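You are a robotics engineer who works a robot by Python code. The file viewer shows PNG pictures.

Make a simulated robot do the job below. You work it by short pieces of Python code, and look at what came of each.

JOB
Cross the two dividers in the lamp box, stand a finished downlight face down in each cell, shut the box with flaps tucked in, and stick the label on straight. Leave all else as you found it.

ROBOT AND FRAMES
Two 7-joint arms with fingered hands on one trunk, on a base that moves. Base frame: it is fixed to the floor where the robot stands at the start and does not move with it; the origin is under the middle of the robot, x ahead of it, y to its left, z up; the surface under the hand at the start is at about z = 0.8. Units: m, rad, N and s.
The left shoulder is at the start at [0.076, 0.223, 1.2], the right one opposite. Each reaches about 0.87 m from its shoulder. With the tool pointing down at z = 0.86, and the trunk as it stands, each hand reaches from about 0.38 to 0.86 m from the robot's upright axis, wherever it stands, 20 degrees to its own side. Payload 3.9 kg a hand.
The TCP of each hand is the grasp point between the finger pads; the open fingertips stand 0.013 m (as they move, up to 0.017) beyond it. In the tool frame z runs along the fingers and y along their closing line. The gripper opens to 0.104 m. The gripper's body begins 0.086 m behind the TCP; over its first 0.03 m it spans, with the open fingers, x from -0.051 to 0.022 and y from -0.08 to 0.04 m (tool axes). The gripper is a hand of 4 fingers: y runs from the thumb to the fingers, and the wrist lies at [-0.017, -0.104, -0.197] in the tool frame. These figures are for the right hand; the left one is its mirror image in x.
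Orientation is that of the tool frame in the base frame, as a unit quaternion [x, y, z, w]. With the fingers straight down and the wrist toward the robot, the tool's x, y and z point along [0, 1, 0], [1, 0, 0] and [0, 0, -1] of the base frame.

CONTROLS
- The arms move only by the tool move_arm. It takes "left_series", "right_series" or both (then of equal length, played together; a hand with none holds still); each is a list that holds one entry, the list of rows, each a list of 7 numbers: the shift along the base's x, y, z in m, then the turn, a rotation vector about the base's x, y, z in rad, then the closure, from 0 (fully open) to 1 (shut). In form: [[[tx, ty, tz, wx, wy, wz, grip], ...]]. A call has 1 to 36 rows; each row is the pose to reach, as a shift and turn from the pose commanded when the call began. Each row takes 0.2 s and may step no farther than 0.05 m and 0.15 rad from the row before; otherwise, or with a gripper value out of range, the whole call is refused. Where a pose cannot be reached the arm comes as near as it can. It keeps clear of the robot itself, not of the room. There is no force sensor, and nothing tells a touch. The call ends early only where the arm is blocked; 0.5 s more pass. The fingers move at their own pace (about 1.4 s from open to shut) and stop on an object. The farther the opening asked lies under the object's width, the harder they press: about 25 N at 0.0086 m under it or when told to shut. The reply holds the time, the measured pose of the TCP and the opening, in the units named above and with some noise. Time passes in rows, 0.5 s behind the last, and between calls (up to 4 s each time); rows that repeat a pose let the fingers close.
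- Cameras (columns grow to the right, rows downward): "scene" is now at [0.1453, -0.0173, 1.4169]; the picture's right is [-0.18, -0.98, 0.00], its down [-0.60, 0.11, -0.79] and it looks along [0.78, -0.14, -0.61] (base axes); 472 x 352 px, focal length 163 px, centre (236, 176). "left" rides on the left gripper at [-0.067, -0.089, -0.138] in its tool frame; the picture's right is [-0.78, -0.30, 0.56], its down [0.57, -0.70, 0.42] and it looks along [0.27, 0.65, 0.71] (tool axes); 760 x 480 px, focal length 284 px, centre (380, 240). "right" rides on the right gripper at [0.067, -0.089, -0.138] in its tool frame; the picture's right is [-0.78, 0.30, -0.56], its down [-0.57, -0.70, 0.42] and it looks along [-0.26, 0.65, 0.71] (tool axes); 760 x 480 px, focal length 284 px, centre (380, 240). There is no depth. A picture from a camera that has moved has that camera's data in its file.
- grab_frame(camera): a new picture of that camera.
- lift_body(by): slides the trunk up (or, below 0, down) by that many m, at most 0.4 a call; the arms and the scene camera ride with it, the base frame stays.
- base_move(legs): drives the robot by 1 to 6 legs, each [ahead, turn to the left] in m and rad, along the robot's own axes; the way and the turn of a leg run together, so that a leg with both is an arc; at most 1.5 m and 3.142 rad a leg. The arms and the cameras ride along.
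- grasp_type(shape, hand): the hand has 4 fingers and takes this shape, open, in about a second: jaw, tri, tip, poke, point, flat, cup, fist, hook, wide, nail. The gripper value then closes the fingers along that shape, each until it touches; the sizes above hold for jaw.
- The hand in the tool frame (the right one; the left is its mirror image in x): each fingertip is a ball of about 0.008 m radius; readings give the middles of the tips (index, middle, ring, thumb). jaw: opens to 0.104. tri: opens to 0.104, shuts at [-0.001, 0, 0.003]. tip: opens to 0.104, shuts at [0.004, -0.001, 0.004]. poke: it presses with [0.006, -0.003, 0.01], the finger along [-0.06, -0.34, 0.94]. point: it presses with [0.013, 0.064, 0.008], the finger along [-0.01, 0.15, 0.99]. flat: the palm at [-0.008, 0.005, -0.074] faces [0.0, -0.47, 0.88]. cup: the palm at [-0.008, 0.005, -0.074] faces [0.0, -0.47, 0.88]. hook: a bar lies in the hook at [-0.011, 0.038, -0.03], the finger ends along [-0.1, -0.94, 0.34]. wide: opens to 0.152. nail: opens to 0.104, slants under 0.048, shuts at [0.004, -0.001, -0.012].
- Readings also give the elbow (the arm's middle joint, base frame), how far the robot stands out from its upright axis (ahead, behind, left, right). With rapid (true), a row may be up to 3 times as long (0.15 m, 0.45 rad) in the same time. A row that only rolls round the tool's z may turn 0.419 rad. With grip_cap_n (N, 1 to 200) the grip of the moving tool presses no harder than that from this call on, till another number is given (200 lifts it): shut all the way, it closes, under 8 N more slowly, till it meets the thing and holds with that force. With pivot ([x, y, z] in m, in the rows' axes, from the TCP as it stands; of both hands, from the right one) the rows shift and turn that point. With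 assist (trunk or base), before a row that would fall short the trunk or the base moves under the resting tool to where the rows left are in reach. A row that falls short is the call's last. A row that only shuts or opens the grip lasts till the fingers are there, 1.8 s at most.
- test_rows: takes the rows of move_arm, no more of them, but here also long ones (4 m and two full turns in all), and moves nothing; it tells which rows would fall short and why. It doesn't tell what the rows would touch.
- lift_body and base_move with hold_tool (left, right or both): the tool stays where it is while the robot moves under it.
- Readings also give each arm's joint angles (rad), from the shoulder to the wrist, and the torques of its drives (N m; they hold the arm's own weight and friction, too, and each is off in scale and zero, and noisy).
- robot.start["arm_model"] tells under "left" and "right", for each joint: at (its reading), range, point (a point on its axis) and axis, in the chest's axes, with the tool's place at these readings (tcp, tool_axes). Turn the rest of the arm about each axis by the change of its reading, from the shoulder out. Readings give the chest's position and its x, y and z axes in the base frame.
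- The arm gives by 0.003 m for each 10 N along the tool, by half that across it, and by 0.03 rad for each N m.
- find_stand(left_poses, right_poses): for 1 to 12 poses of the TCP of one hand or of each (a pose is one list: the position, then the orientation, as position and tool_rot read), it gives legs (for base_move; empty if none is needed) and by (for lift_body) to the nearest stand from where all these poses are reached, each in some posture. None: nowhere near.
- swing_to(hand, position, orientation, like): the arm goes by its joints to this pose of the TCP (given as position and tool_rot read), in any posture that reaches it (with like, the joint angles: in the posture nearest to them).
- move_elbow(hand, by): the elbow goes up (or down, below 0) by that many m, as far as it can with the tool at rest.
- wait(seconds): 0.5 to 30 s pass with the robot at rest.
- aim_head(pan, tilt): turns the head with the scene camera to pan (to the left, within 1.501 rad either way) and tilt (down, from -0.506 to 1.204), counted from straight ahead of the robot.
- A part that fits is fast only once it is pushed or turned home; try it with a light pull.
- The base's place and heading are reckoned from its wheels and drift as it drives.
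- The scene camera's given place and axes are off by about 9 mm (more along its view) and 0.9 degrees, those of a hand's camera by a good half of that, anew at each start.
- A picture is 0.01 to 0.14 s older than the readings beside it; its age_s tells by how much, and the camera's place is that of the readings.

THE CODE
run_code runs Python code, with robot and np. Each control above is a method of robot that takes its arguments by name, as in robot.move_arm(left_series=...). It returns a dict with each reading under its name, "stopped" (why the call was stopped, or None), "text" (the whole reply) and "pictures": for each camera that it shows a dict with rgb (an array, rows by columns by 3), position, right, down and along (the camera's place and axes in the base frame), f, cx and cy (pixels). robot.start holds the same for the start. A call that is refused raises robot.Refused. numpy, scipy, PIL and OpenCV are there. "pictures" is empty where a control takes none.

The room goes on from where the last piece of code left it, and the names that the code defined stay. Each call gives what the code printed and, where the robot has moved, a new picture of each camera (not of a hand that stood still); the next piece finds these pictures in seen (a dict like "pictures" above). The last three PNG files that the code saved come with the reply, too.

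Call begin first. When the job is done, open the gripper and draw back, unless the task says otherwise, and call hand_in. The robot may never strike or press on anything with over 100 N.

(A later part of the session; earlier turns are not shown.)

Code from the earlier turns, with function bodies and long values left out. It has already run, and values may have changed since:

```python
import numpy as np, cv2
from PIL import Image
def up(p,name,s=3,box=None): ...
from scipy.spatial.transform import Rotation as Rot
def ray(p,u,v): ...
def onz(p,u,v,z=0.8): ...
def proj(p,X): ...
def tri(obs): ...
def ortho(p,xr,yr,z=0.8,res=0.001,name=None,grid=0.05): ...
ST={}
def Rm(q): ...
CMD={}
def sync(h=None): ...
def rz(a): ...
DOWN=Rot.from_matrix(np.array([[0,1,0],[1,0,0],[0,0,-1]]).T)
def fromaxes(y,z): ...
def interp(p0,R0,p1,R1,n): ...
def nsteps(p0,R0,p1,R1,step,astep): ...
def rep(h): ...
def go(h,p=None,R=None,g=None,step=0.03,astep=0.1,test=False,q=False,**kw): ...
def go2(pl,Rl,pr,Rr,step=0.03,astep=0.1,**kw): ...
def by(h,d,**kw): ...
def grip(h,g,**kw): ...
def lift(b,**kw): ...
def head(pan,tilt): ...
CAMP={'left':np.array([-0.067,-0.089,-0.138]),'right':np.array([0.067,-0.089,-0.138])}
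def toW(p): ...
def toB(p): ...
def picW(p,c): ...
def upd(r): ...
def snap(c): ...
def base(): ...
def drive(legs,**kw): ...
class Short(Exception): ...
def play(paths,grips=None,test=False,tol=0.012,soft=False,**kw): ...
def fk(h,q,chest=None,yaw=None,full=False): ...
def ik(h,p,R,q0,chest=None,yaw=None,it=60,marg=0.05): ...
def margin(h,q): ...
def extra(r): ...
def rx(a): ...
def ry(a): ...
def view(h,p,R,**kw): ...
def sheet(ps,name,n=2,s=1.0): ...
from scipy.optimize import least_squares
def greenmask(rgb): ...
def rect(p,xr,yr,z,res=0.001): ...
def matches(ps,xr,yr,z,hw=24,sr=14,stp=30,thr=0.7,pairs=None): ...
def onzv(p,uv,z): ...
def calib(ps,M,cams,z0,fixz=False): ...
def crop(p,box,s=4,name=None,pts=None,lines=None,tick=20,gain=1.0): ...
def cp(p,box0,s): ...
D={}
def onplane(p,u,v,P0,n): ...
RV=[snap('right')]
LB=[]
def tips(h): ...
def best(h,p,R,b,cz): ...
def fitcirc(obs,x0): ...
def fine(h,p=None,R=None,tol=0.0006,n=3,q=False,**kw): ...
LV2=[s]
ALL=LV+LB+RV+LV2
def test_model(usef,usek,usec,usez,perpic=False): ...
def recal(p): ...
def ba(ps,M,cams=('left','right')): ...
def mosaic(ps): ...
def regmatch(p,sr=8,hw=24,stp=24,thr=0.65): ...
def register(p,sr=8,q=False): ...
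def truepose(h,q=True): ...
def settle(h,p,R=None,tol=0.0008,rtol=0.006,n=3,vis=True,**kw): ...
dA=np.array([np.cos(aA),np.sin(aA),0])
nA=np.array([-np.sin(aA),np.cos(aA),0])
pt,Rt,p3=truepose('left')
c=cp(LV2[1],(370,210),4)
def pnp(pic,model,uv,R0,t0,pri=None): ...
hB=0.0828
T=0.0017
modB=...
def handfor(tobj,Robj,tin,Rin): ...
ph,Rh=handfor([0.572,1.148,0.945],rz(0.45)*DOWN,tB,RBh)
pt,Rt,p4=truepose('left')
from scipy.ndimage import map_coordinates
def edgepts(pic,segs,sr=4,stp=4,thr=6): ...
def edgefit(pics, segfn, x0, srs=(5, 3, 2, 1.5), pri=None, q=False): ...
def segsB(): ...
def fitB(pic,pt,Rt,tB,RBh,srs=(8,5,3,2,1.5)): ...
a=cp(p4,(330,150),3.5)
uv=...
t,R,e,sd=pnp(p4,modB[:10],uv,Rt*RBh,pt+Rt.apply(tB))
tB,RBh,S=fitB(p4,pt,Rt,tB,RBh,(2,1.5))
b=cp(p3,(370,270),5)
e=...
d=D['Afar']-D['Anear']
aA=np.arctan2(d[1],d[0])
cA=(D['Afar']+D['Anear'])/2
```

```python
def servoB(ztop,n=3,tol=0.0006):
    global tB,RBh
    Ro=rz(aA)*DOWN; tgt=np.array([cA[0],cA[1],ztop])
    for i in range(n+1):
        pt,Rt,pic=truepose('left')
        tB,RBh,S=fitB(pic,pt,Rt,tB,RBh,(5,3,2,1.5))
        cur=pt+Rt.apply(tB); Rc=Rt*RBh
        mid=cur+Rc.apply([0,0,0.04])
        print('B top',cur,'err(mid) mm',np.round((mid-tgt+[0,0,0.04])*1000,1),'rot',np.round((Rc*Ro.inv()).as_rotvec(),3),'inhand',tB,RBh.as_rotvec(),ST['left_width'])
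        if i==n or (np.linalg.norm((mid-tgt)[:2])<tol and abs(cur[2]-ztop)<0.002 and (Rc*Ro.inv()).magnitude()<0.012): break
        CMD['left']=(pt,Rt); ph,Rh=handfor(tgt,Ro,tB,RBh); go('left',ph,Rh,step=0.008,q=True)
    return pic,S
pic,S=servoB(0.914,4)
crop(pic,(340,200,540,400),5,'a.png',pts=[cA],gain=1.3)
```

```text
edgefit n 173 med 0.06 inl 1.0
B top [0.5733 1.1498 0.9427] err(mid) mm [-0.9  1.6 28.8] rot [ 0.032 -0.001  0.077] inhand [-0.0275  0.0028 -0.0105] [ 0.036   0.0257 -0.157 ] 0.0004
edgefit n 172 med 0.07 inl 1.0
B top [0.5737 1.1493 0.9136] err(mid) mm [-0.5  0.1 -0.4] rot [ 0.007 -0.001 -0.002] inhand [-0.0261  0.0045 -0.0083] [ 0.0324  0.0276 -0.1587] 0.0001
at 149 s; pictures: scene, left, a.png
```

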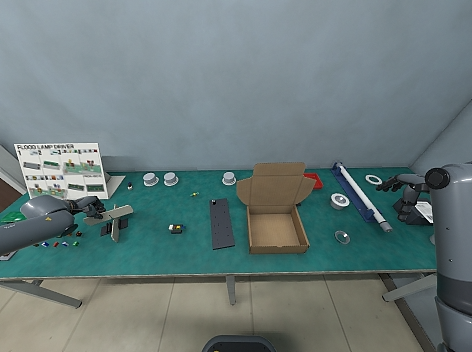

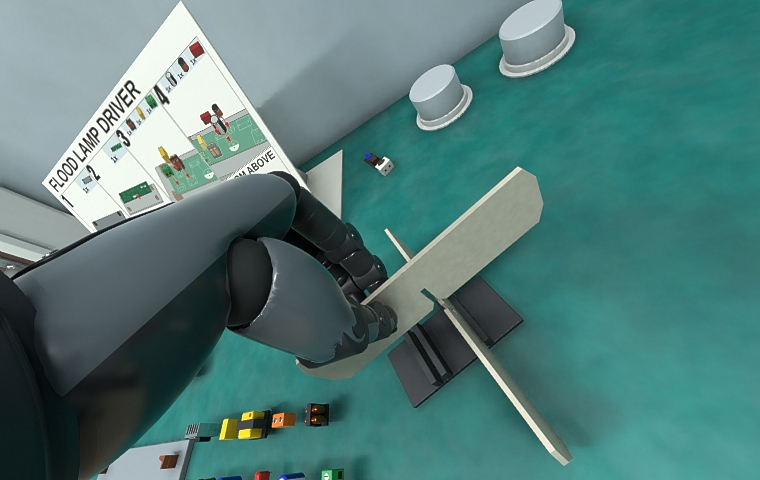

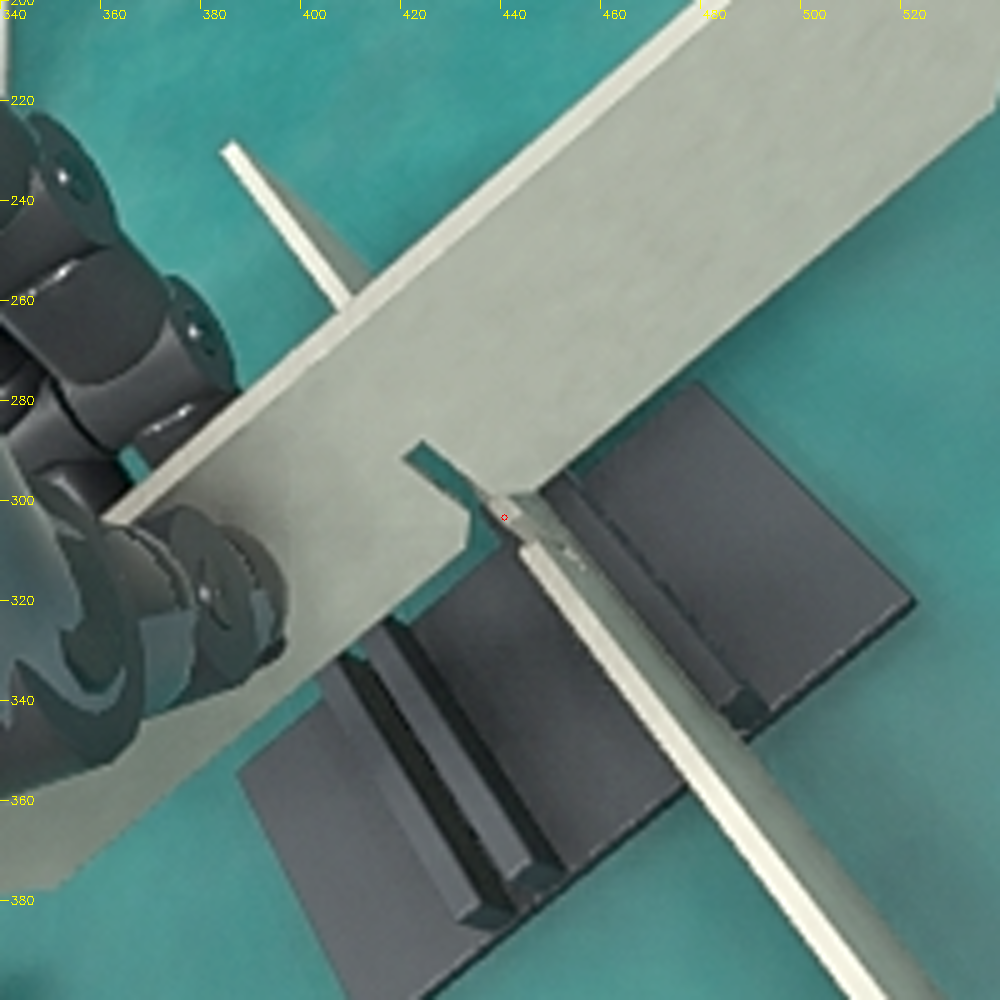

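```python
for h in('left','right'):
    v=np.array([q['R'].inv().apply(q['p0']-q['tcp']) for q in ALL if q['cam']==h]);print(v.mean(0),v.std(0))
    CAMP[h]=v.mean(0)
CAMP['left']=(CAMP['left']*18+CAMP['right']*[-1,1,1]*8)/26;CAMP['right']=CAMP['left']*[-1,1,1];print(CAMP)
def truepose(h,q=True):
    p=register(snap(h),q=q);R=Rm(ST[h+'_tool_rot']); return p['p0']+p.get('dp',0)-R.apply(CAMP[h]),R,p
pic,S=servoB(0.888,3)
c1=crop(pic,(340,200,540,400),4,gain=1.3)
Image.fromarray(c1).save('a.png')
```

```text
[-0.0673 -0.0889 -0.1371] [0.0007 0.0008 0.0009]
[ 0.067  -0.0884 -0.1372] [0.001  0.0008 0.0008]
{'left': array([-0.0672, -0.0888, -0.1372]), 'right': array([ 0.0672, -0.0888, -0.1372])}
edgefit n 172 med 0.06 inl 1.0
B top [0.5738 1.1493 0.9136] err(mid) mm [-0.4  0.1 25.6] rot [ 0.007 -0.    -0.002] inhand [-0.0262  0.0033 -0.0094] [ 0.0328  0.0276 -0.1587] 0.0001
edgefit n 172 med 0.05 inl 1.0
B top [0.5735 1.1499 0.8883] err(mid) mm [-0.8  0.2  0.3] rot [-0.004  0.003  0.002] inhand [-0.0261  0.0035 -0.0093] [ 0.0318  0.0287 -0.1609] 0.0001
edgefit n 172 med 0.05 inl 1.0
B top [0.5743 1.1488 0.8884] err(mid) mm [ 0.2 -0.9  0.4] rot [-0.005  0.     0.003] inhand [-0.0262  0.0034 -0.0093] [ 0.0312  0.0253 -0.1617] 0.0001
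edgefit n 175 med 0.05 inl 1.0
B top [0.5739 1.1503 0.8883] err(mid) mm [-0.3  0.3  0.3] rot [-0.012  0.    -0.004] inhand [-0.0264  0.0031 -0.0094] [ 0.0384  0.0088 -0.1549] 0.0005
at 152 s; pictures: scene, left, a.png
```

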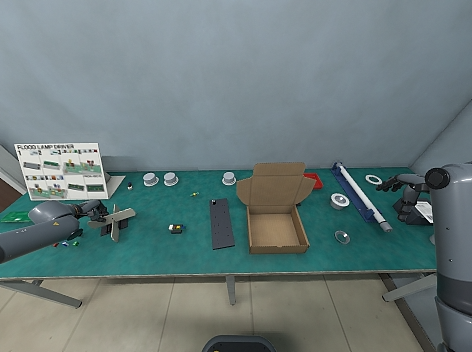

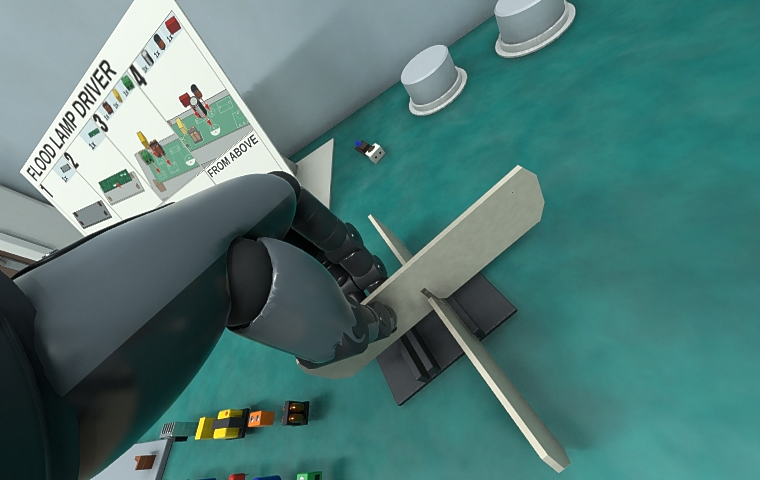

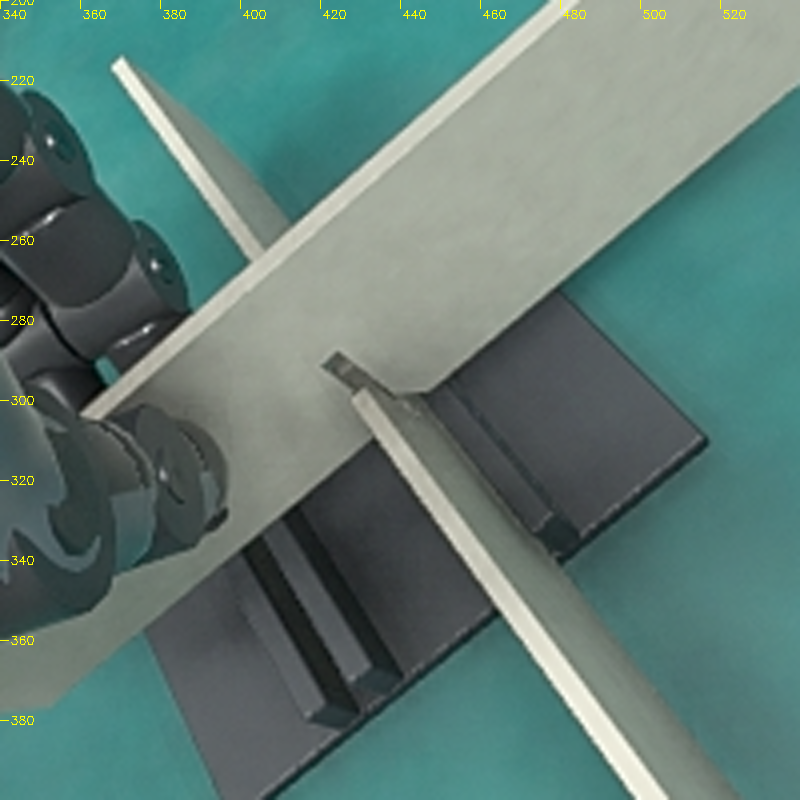

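```python
by('left',[0,0,-0.007],step=0.003)
pic,S=servoB(0.881,0)
by('left',[0,0,-0.0055],step=0.002)
pic,S=servoB(0.875,0)
crop(pic,(340,180,600,480),3.5,'a.png',gain=1.3);print(ST['left_joint torques'])
```

```text
left pos [0.5655 1.1746 0.8713] err mm [1.1 0.8 0.3] roterr [ 0.006 -0.001  0.002] w 0.0005 t 152.9
edgefit n 175 med 0.05 inl 1.0
B top [0.5747 1.1505 0.8815] err(mid) mm [0.3 0.5 0.5] rot [-0.014  0.005 -0.005] inhand [-0.0267  0.0032 -0.0091] [ 0.0435  0.0082 -0.1548] 0.0005
left pos [0.5643 1.1732 0.8664] err mm [-0.1 -0.5  0.9] roterr [ 0.006 -0.001  0.002] w 0.0005 t 153.7
edgefit n 175 med 0.05 inl 1.0
B top [0.5742 1.1495 0.8758] err(mid) mm [-0.1 -0.5  0.8] rot [-0.013  0.004 -0.004] inhand [-0.0265  0.0032 -0.0093] [ 0.042   0.0096 -0.1561] 0.0005
[10.17, 14.22, 6.26, -2.14, -0.44, 0.54, -0.02]
at 154 s; pictures: scene, left, a.png
```

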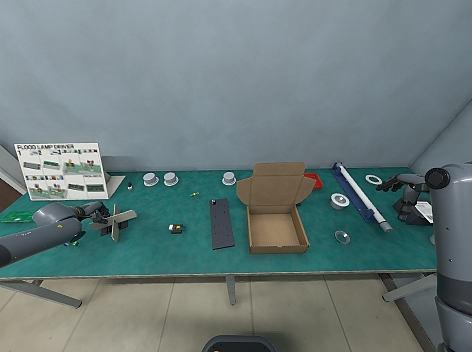

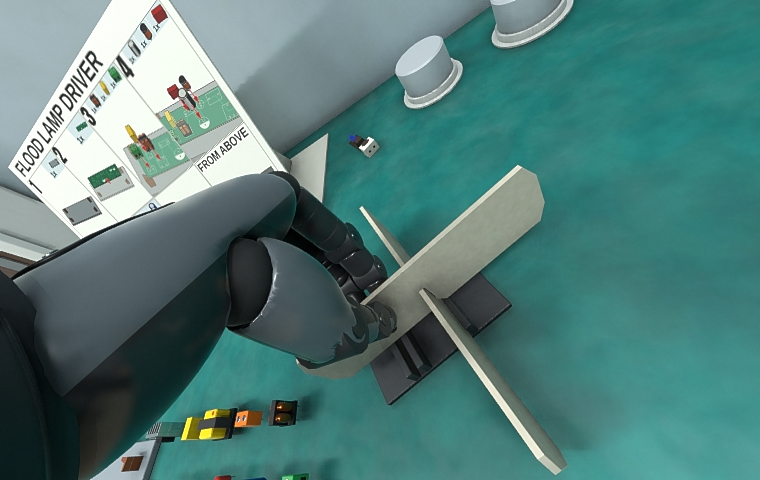

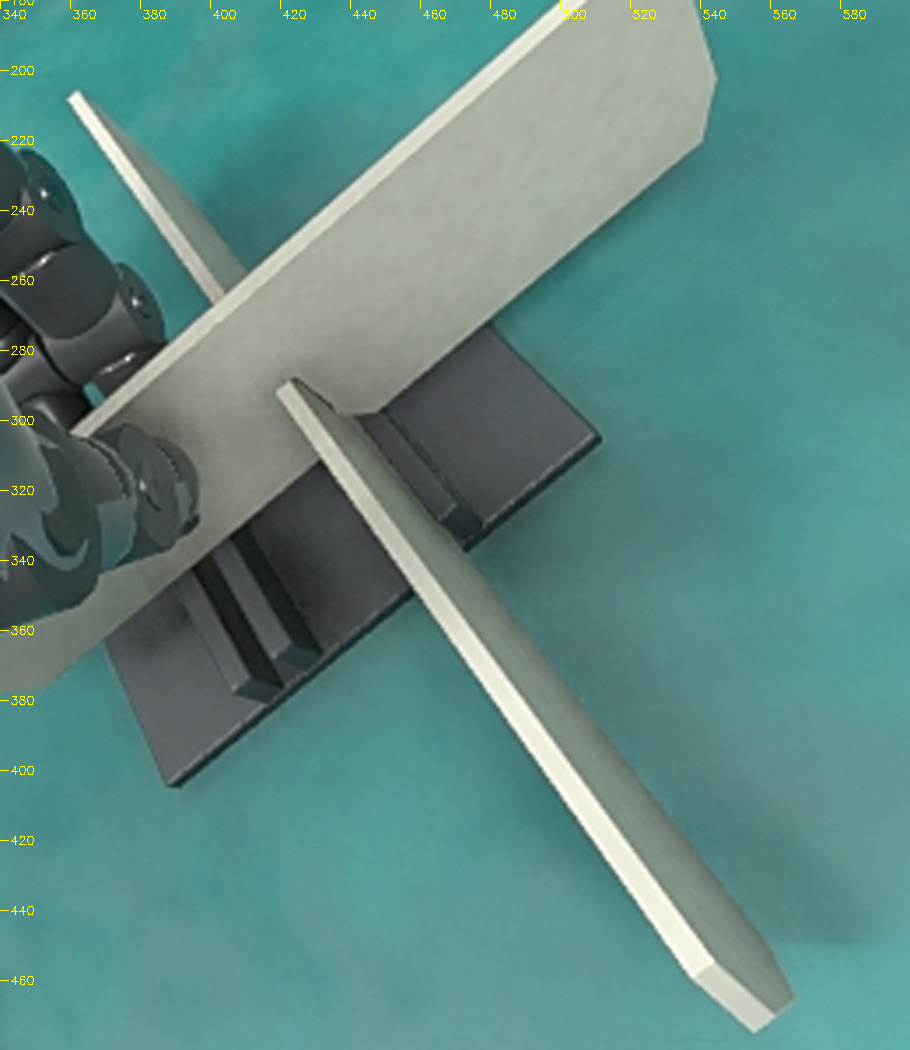

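```python
by('left',[0,0,-0.0012],step=0.002)
pic,S=servoB(0.875,0)
grip('left',0.93)
upd(robot.wait(seconds=0.5)); c1=crop(snap('left'),(280,140,600,480),2.5,gain=1.3)
grip('left',0.78)
upd(robot.wait(seconds=0.5)); c2=crop(snap('left'),(280,140,600,480),2.5,gain=1.3)
sheet([c1,c2],'a.png')
```

```text
left pos [0.5638 1.1733 0.864 ] err mm [-0.7 -0.5 -0.3] roterr [ 0.006 -0.001  0.002] w 0.0005 t 154.1
edgefit n 175 med 0.05 inl 1.0
B top [0.5742 1.1498 0.8748] err(mid) mm [-0.2 -0.2 -0.2] rot [-0.013  0.006 -0.004] inhand [-0.0268  0.003  -0.0092] [ 0.0436  0.0099 -0.1557] 0.0005
left pos [0.5639 1.1733 0.8641] err mm [-0.5 -0.4 -0.2] roterr [ 0.006 -0.001  0.002] w 0.0066 t 155.4
left pos [0.5639 1.1733 0.8642] err mm [-0.5 -0.4 -0.1] roterr [ 0.006 -0.001  0.002] w 0.0215 t 156.7
at 157 s; pictures: scene, left, a.png
```

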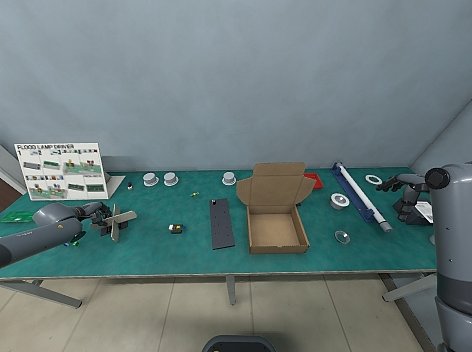

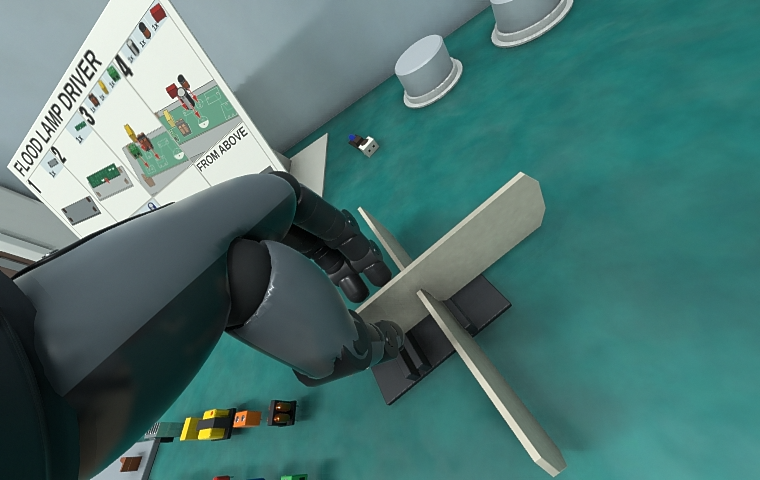

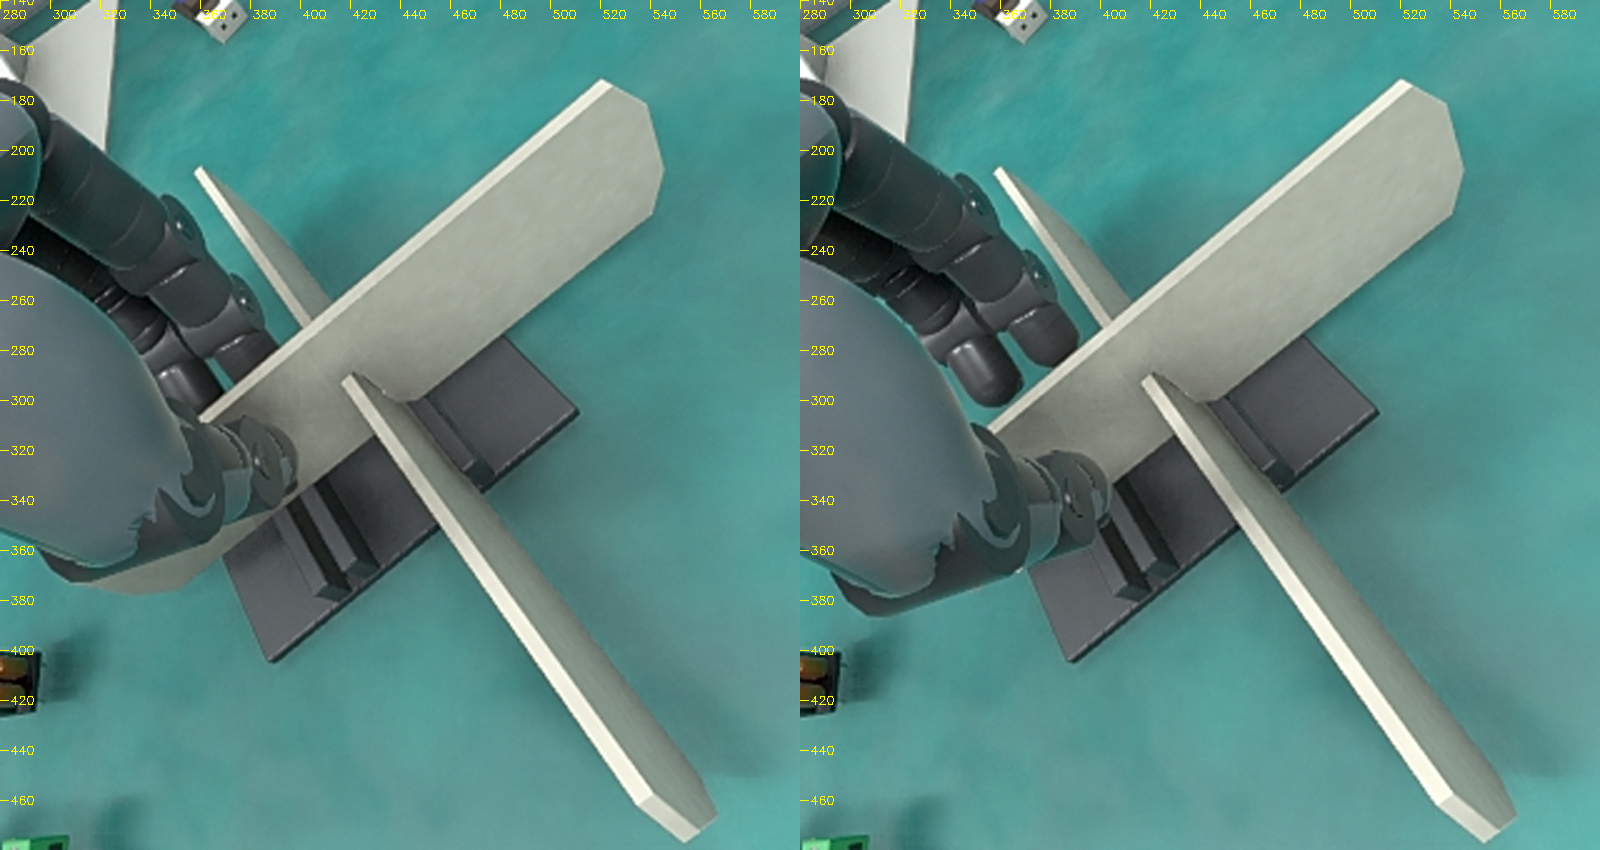

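```python
by('left',[0,0,0.055],step=0.012)
dA=np.array([np.cos(aA),np.sin(aA),0]); nA=np.array([-np.sin(aA),np.cos(aA),0])
RA=rz(aA+np.pi/2-0.11)*DOWN
gA=cA-0.040*dA; gA[2]=0.848
pm=view('left',[0.54,1.13,0.93],rz(1.2)*DOWN); register(pm)
go('left',[gA[0],gA[1],0.91],RA,q=True)
pt,Rt,p5=truepose('left')
crop(p5,(300,160,700,480),3.5,'a.png',gain=1.3,pts=[cA,cA+0.0928*dA,cA-0.0928*dA])
crop(pm,(300,140,700,460),3.5,'b.png',gain=1.3,pts=[cA,cA+0.0928*dA,cA-0.0928*dA])
```

```text
left pos [0.5648 1.1745 0.9198] err mm [0.4 0.7 0.5] roterr [0.004 0.    0.003] w 0.0215 t 158.7
reg n 94 dp mm [ 0.9  1.2 -0.3] med 0.11
at 163 s; pictures: scene, left, a.png, b.png
```

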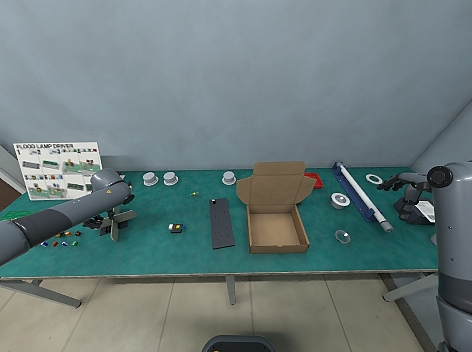

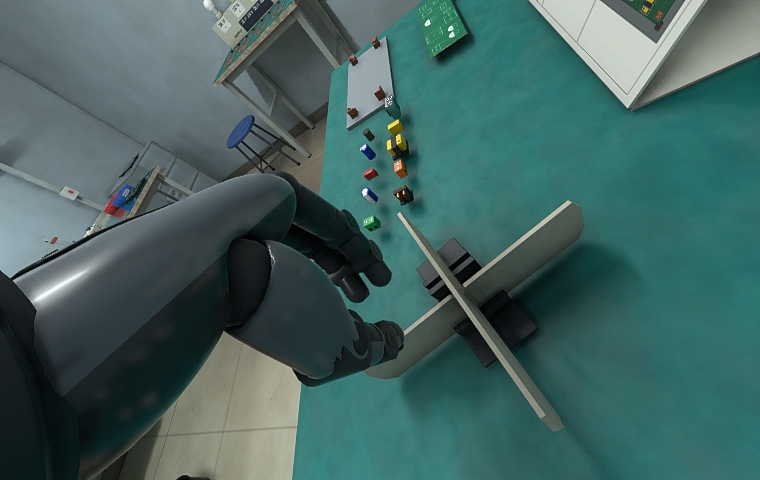

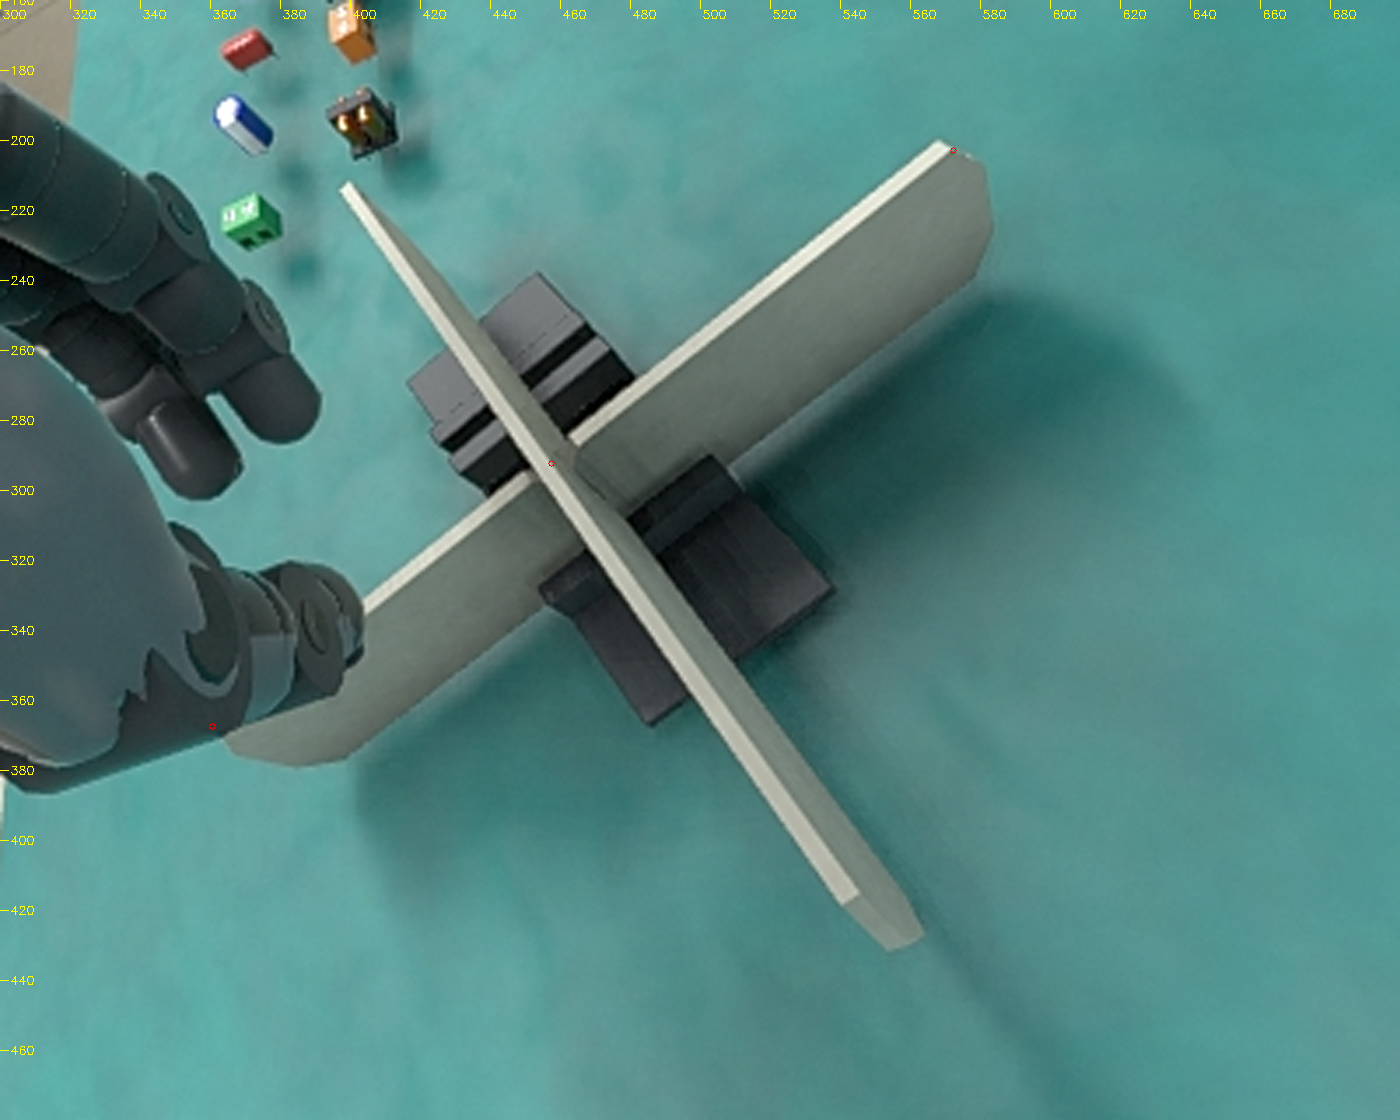

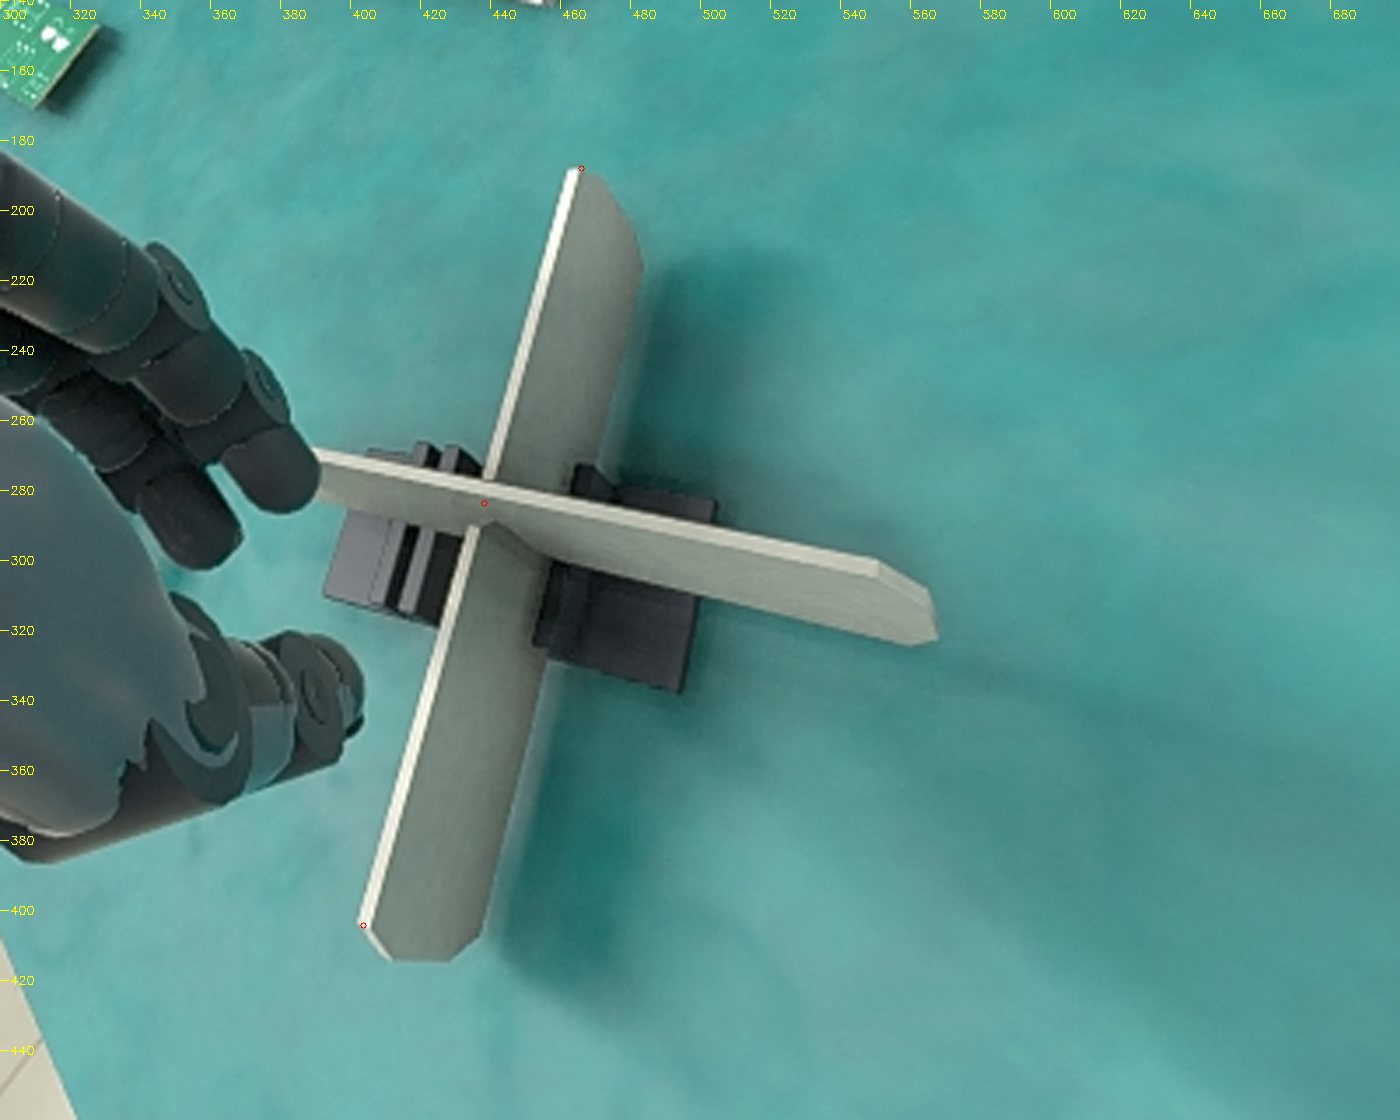

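```python
gA=cA-0.040*dA+0.0015*nA; gA[2]=0.847
settle('left',[gA[0],gA[1],0.875],RA,n=1)
go('left',gA,step=0.01)
grip('left',1.0,grip_cap_n=10); upd(robot.wait(seconds=1.0))
c1=crop(snap('left'),(280,100,640,480),2,gain=1.3)
by('left',[0,0,0.008],step=0.003); c2=crop(snap('left'),(280,100,640,480),2,gain=1.3)
by('left',[0,0,0.009],step=0.003); c3=crop(snap('left'),(280,100,640,480),2,gain=1.3)
by('left',[0,0,0.006],step=0.003); c4=crop(snap('left'),(280,100,640,480),2,gain=1.3)
sheet([c1,c2,c3,c4],'a.png');print(ST['left_fingertips'])
```

```text
settled left [0.5365 1.1338 0.8755] err mm [-0.7 -0.4  0.5] rot [ 0.001 -0.002  0.003] n 1
left pos [0.536  1.1344 0.8476] err mm [-1.2  0.1  0.6] roterr [ 0.001 -0.002  0.003] w 0.0215 t 165.8
left pos [0.5357 1.1346 0.8481] err mm [-1.4  0.3  1.1] roterr [ 0.001 -0.002  0.003] w 0.0 t 167.1
left pos [0.5364 1.135  0.8557] err mm [-0.7  0.7  0.7] roterr [ 0.001 -0.002  0.003] w 0.0 t 169.0
left pos [0.5349 1.1358 0.8645] err mm [-2.2  1.5  0.5] roterr [ 0.001 -0.002  0.003] w 0.0 t 170.0
left pos [0.5357 1.1346 0.8701] err mm [-1.4  0.3  0.1] roterr [ 0.001 -0.002  0.003] w 0.0 t 170.9
[[-0.007, 0.0068, 0.0044], [0.012, 0.0054, 0.0036], [0.0295, 0.0019, 0.0003], [-0.0005, -0.0107, 0.0015]]
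at 171 s; pictures: scene, left, a.png
```

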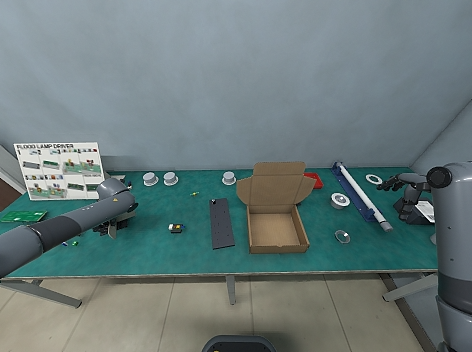

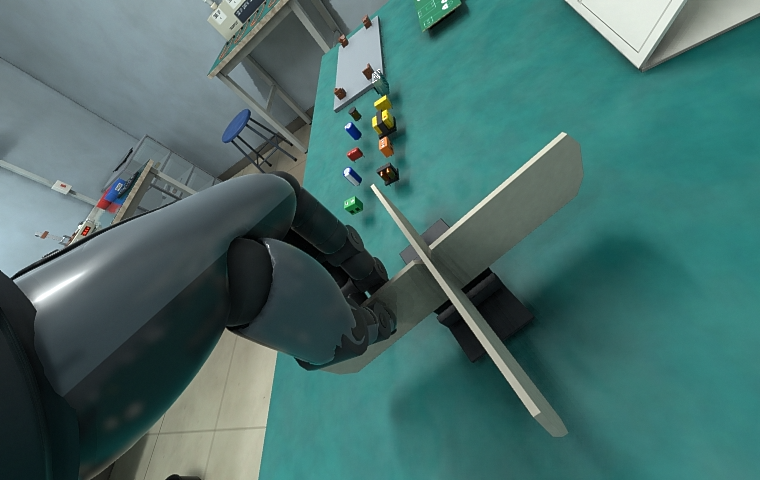

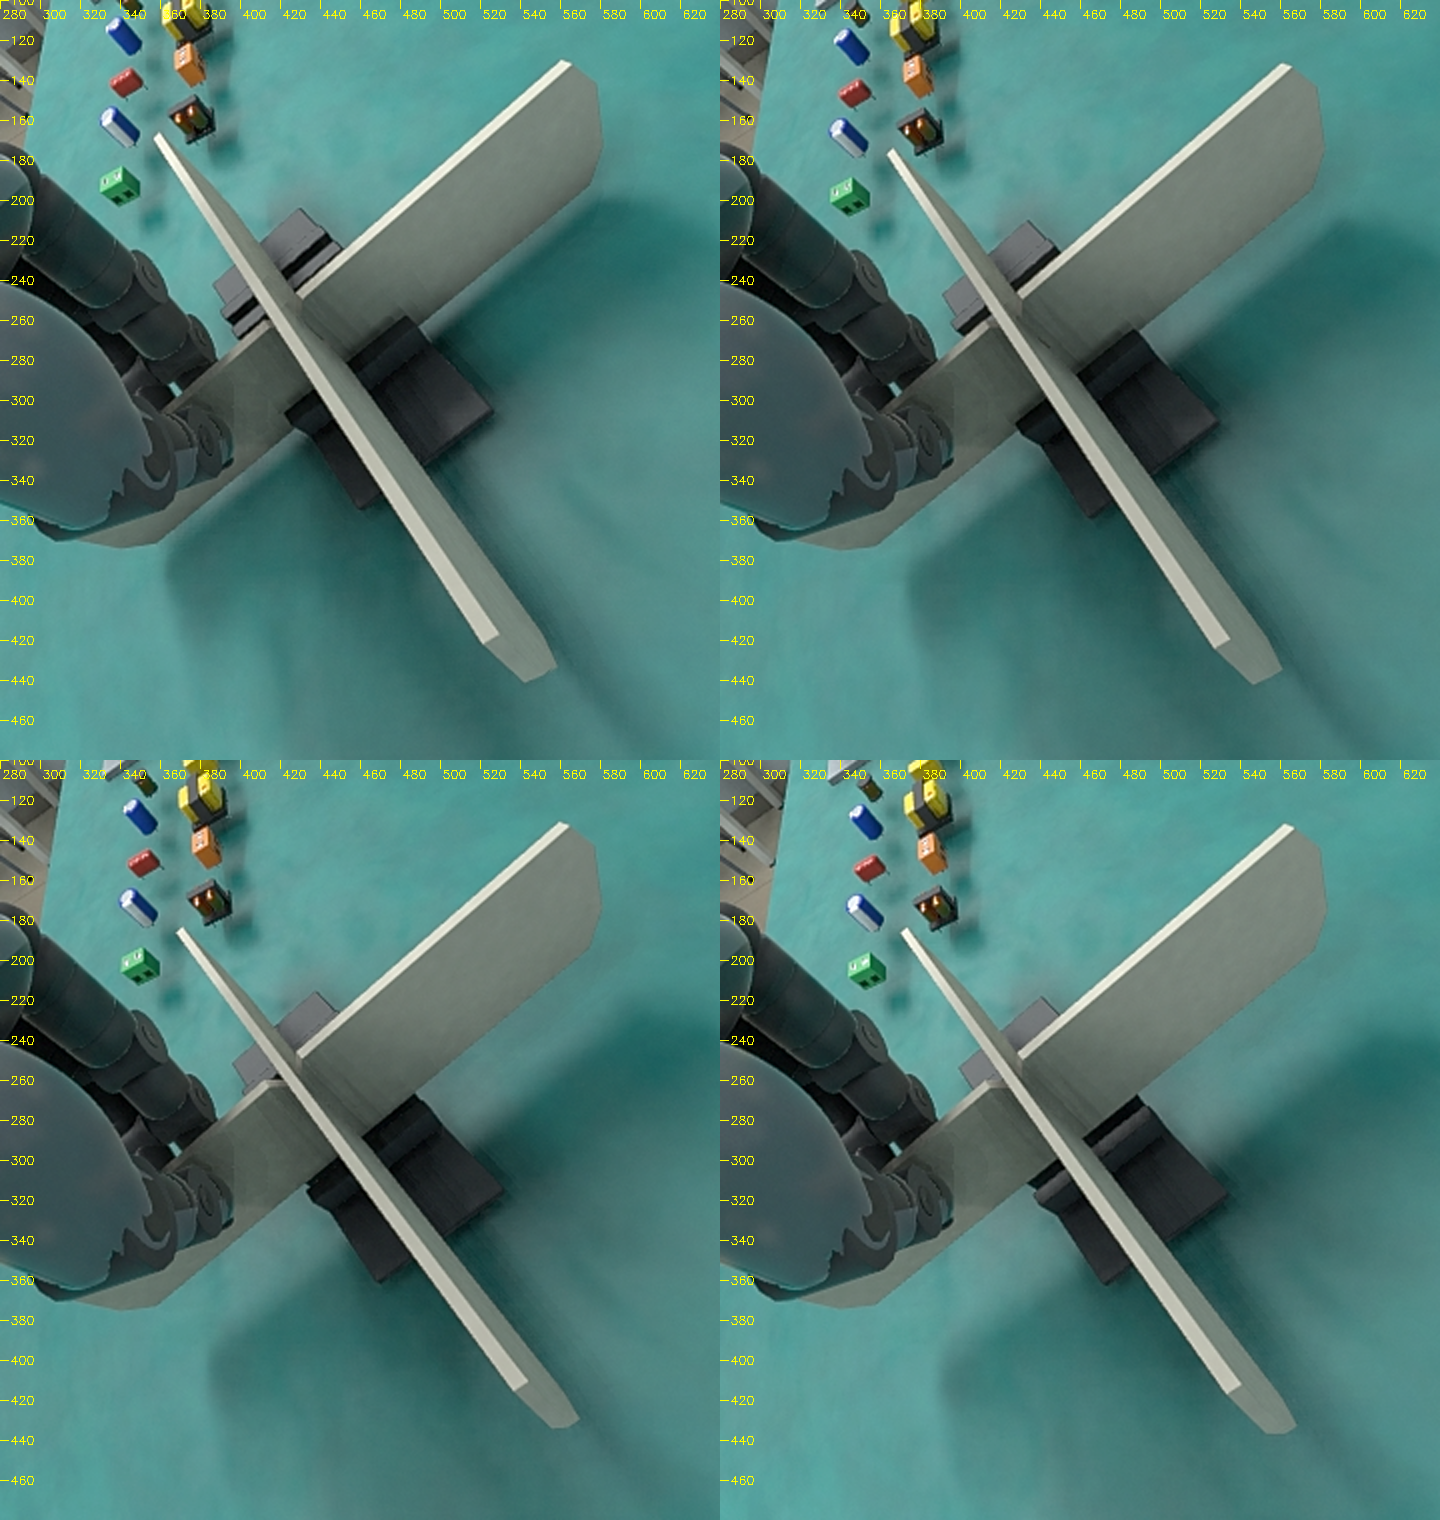

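```python
by('left',[0,0,0.09],step=0.015)
pt,Rt,p6=truepose('left')
go('left',[0.53,0.85,0.96],rz(0.6)*DOWN,step=0.025,astep=0.08)
go('left',[0.50,0.72,0.96],rz(-0.12)*DOWN,step=0.025,astep=0.08)
pt,Rt,p7=truepose('left');print(ST['left_joint angles'])
crop(p7,(300,110,620,460),3.5,'a.png',gain=1.3,tick=10)
crop(p6,(380,180,620,420),3.5,'b.png',gain=1.3,tick=10)
```

```text
left pos [0.5351 1.1365 0.9615] err mm [-2.   2.2  1.5] roterr [ 0.001 -0.002  0.001] w 0.0 t 172.5
left pos [0.53   0.8496 0.9602] err mm [-0.  -0.4  0.2] roterr [-0.007 -0.002 -0.003] w 0.0 t 176.3
left pos [0.5002 0.7201 0.9618] err mm [0.2 0.1 1.8] roterr [-0.    -0.    -0.001] w 0.0 t 178.6
[0.754, 1.208, -1.286, 2.269, 0.377, -1.114, 1.419]
at 179 s; pictures: scene, left, a.png, b.png
```

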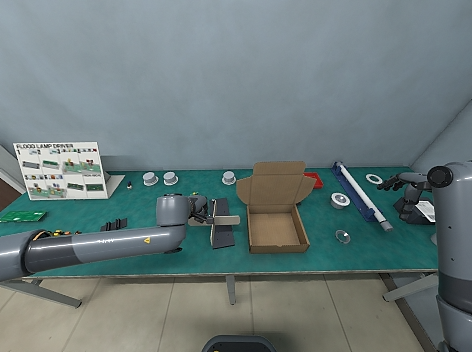

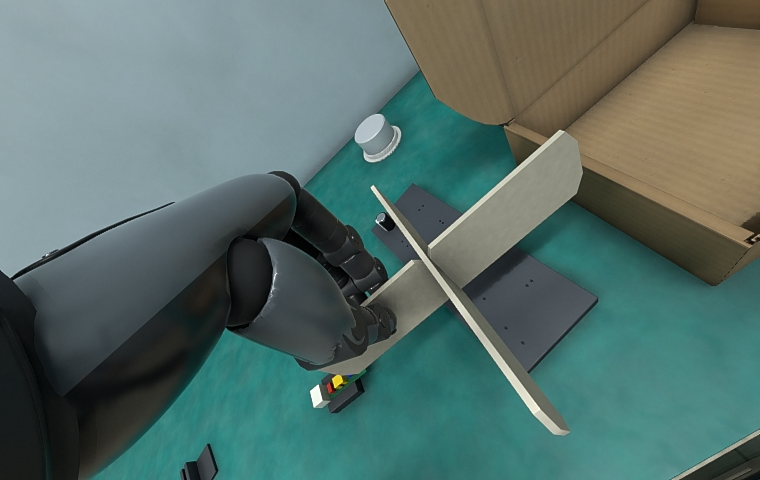

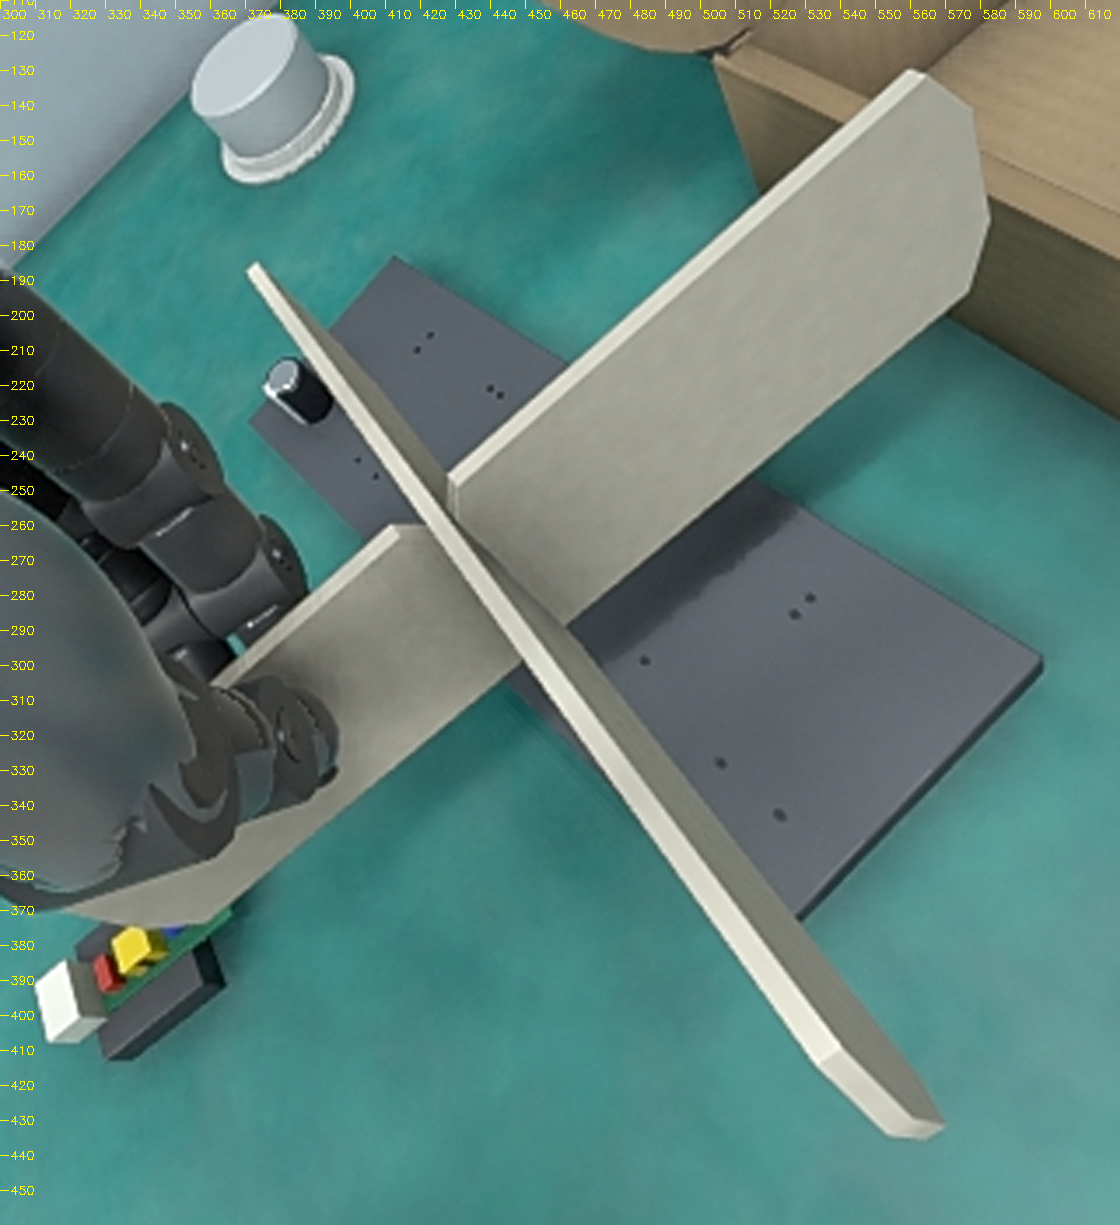

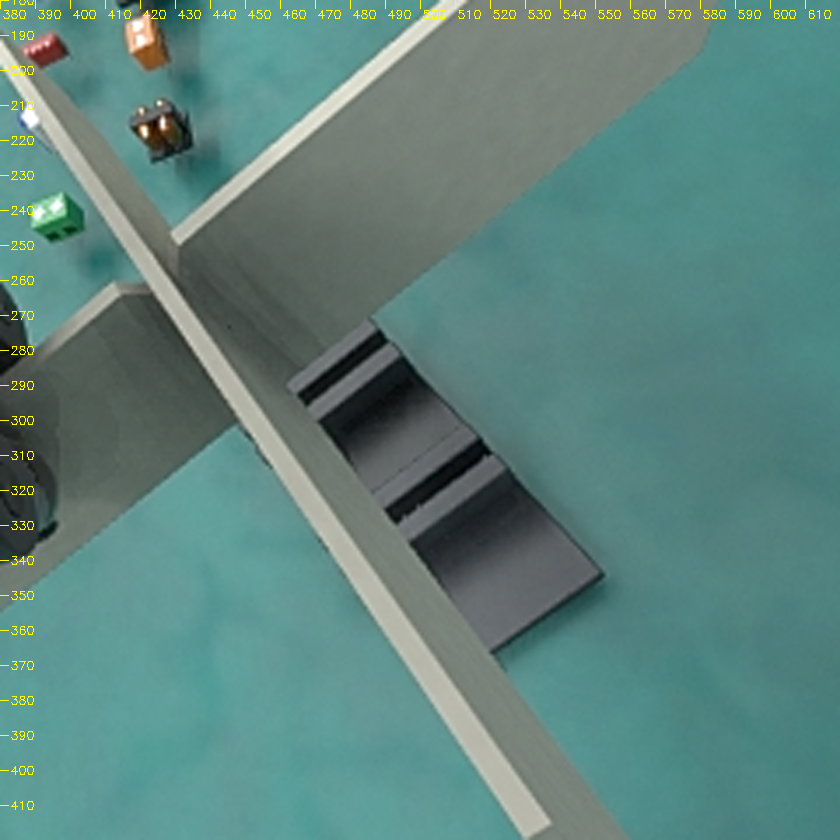

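```python
hA=0.0928
a=cp(p7,(300,110),3.5)
modX=np.array([[-hA,T,0],[-hA,-T,0],[-hA-0.006,-T,0.013],[-hA-0.006,-T,0.039],[-hA,-T,0.052],[hA,-T,0.052],[-0.0058,-T,0],[0.0058,-T,0],[0,hB,0],[T,-hB,0],[-T,-hB,0],[T,-hB-0.006,0.013]])
uv=np.array([q[1:] for q in [a(911,68),a(926,75),a(973,110),a(992,220),a(970,293),a(205,925),a(458,485),a(400,533),a(252,264),a(819,1064),a(841,1046),a(888,1134)]])
t,R,e,sd=pnp(p7,modX,uv,Rt,pt+Rt.apply([-0.04,0,-0.01]));tX=Rt.inv().apply(t-pt);RXh=Rt.inv()*R;print(tX,RXh.as_rotvec(),e.T)
def segsX():
    P_=lambda x,z,y=-T:[x,y,z]
    return np.array([[P_(-hA,0,T),P_(-0.008,0,T)],[P_(-hA,0),P_(-0.008,0)],[P_(0.007,0),P_(0.028,0)],[P_(-hA,0),P_(-hA-0.006,0.013)],[P_(-hA-0.006,0.013),P_(-hA-0.006,0.039)],[P_(-hA-0.006,0.039),P_(-hA,0.052)],
      [P_(-hA,0.052),P_(-0.008,0.052)],[P_(0.03,0.052),P_(hA,0.052)],[[T,hB,0],[T,-hB,0]],[[-T,hB,0],[-T,-hB,0]],[[T,-hB,0],[-T,-hB,0]],[[T,-hB,0],[T,-hB-0.006,0.013]]])
def fitH(S,pic,pt,Rt,tB,RBh,srs=(4,3,2,1.5),q=False):
    fn=lambda x,i:(Rt*Rot.from_rotvec(x[3:])*RBh).apply(S.reshape(-1,3)).reshape(-1,2,3)+pt+Rt.apply(tB+x[:3])
    x=edgefit([pic],fn,np.zeros(6),srs,pri=[0.002]*3+[0.05]*3,q=q)
    return tB+x[:3],Rot.from_rotvec(x[3:])*RBh,fn(x,0)
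tX,RXh,S=fitH(segsX(),p7,pt,Rt,tX,RXh,(2,1.5));print(tX,RXh.as_rotvec())
# box: centre x,y,yaw, inner half depth, inner half width, top z, side wall thickness, front wall thickness
def boxT(b): return lambda P_:rz(b[2]).apply(np.array(P_,float).reshape(-1,3)).reshape(np.shape(P_))+[b[0],b[1],0]
def boxsegs(x,i=None):
    cx,cy,yw,hd,hw,zt,ts,tf=x[:8]; zf=0.8035
    S=[[[-hd+0.005,hw,zt],[hd-0.005,hw,zt]],[[-hd+0.005,hw+ts,zt],[hd-0.005,hw+ts,zt]],[[-hd+0.005,-hw,zt],[hd-0.005,-hw,zt]],[[-hd+0.005,-hw-ts,zt],[hd-0.005,-hw-ts,zt]],
       [[-hd,-hw,zt],[-hd,hw,zt]],[[-hd-tf,-hw,zt],[-hd-tf,hw,zt]],[[hd,-hw+0.02,zf],[hd,hw-0.02,zf]]]
    return boxT(x)(np.array(S))
pics=[LB[1],LB[2],LB[3],LB[4],RV[2],RV[3],RV[4],RV[5],RV[6]]
BOX=edgefit(pics,boxsegs,[0.533,0.4295,0.008,0.094,0.1057,0.872,0.009,0.004],(3,2,1.5));print(BOX)
sheet([crop(q,(0,0,760,480),1.3,lines=boxsegs(BOX),tick=0) for q in(LB[1],LB[3],RV[3],RV[5])],'a.png')
```

```text
[-0.0407  0.0047 -0.01  ] [ 0.0559 -0.0055 -0.1365] [[-0.2  1.3  1.3  0.9  0.9 -0.  -1.3 -1.  -3.4 -1.2  1.   0.5]
 [ 0.   0.1  0.   0.5  0.  -0.9  1.3  1.7  1.5 -0.7 -1.3 -0.5]]
edgefit n 298 med 0.22 inl 0.99
[-0.0405  0.0084 -0.0044] [ 0.0663 -0.0334 -0.1239]
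edgefit n 2603 med 0.24 inl 0.9
[0.5328 0.4299 0.0064 0.0945 0.106  0.8712 0.0087 0.0017]
at 179 s; pictures: a.png
```

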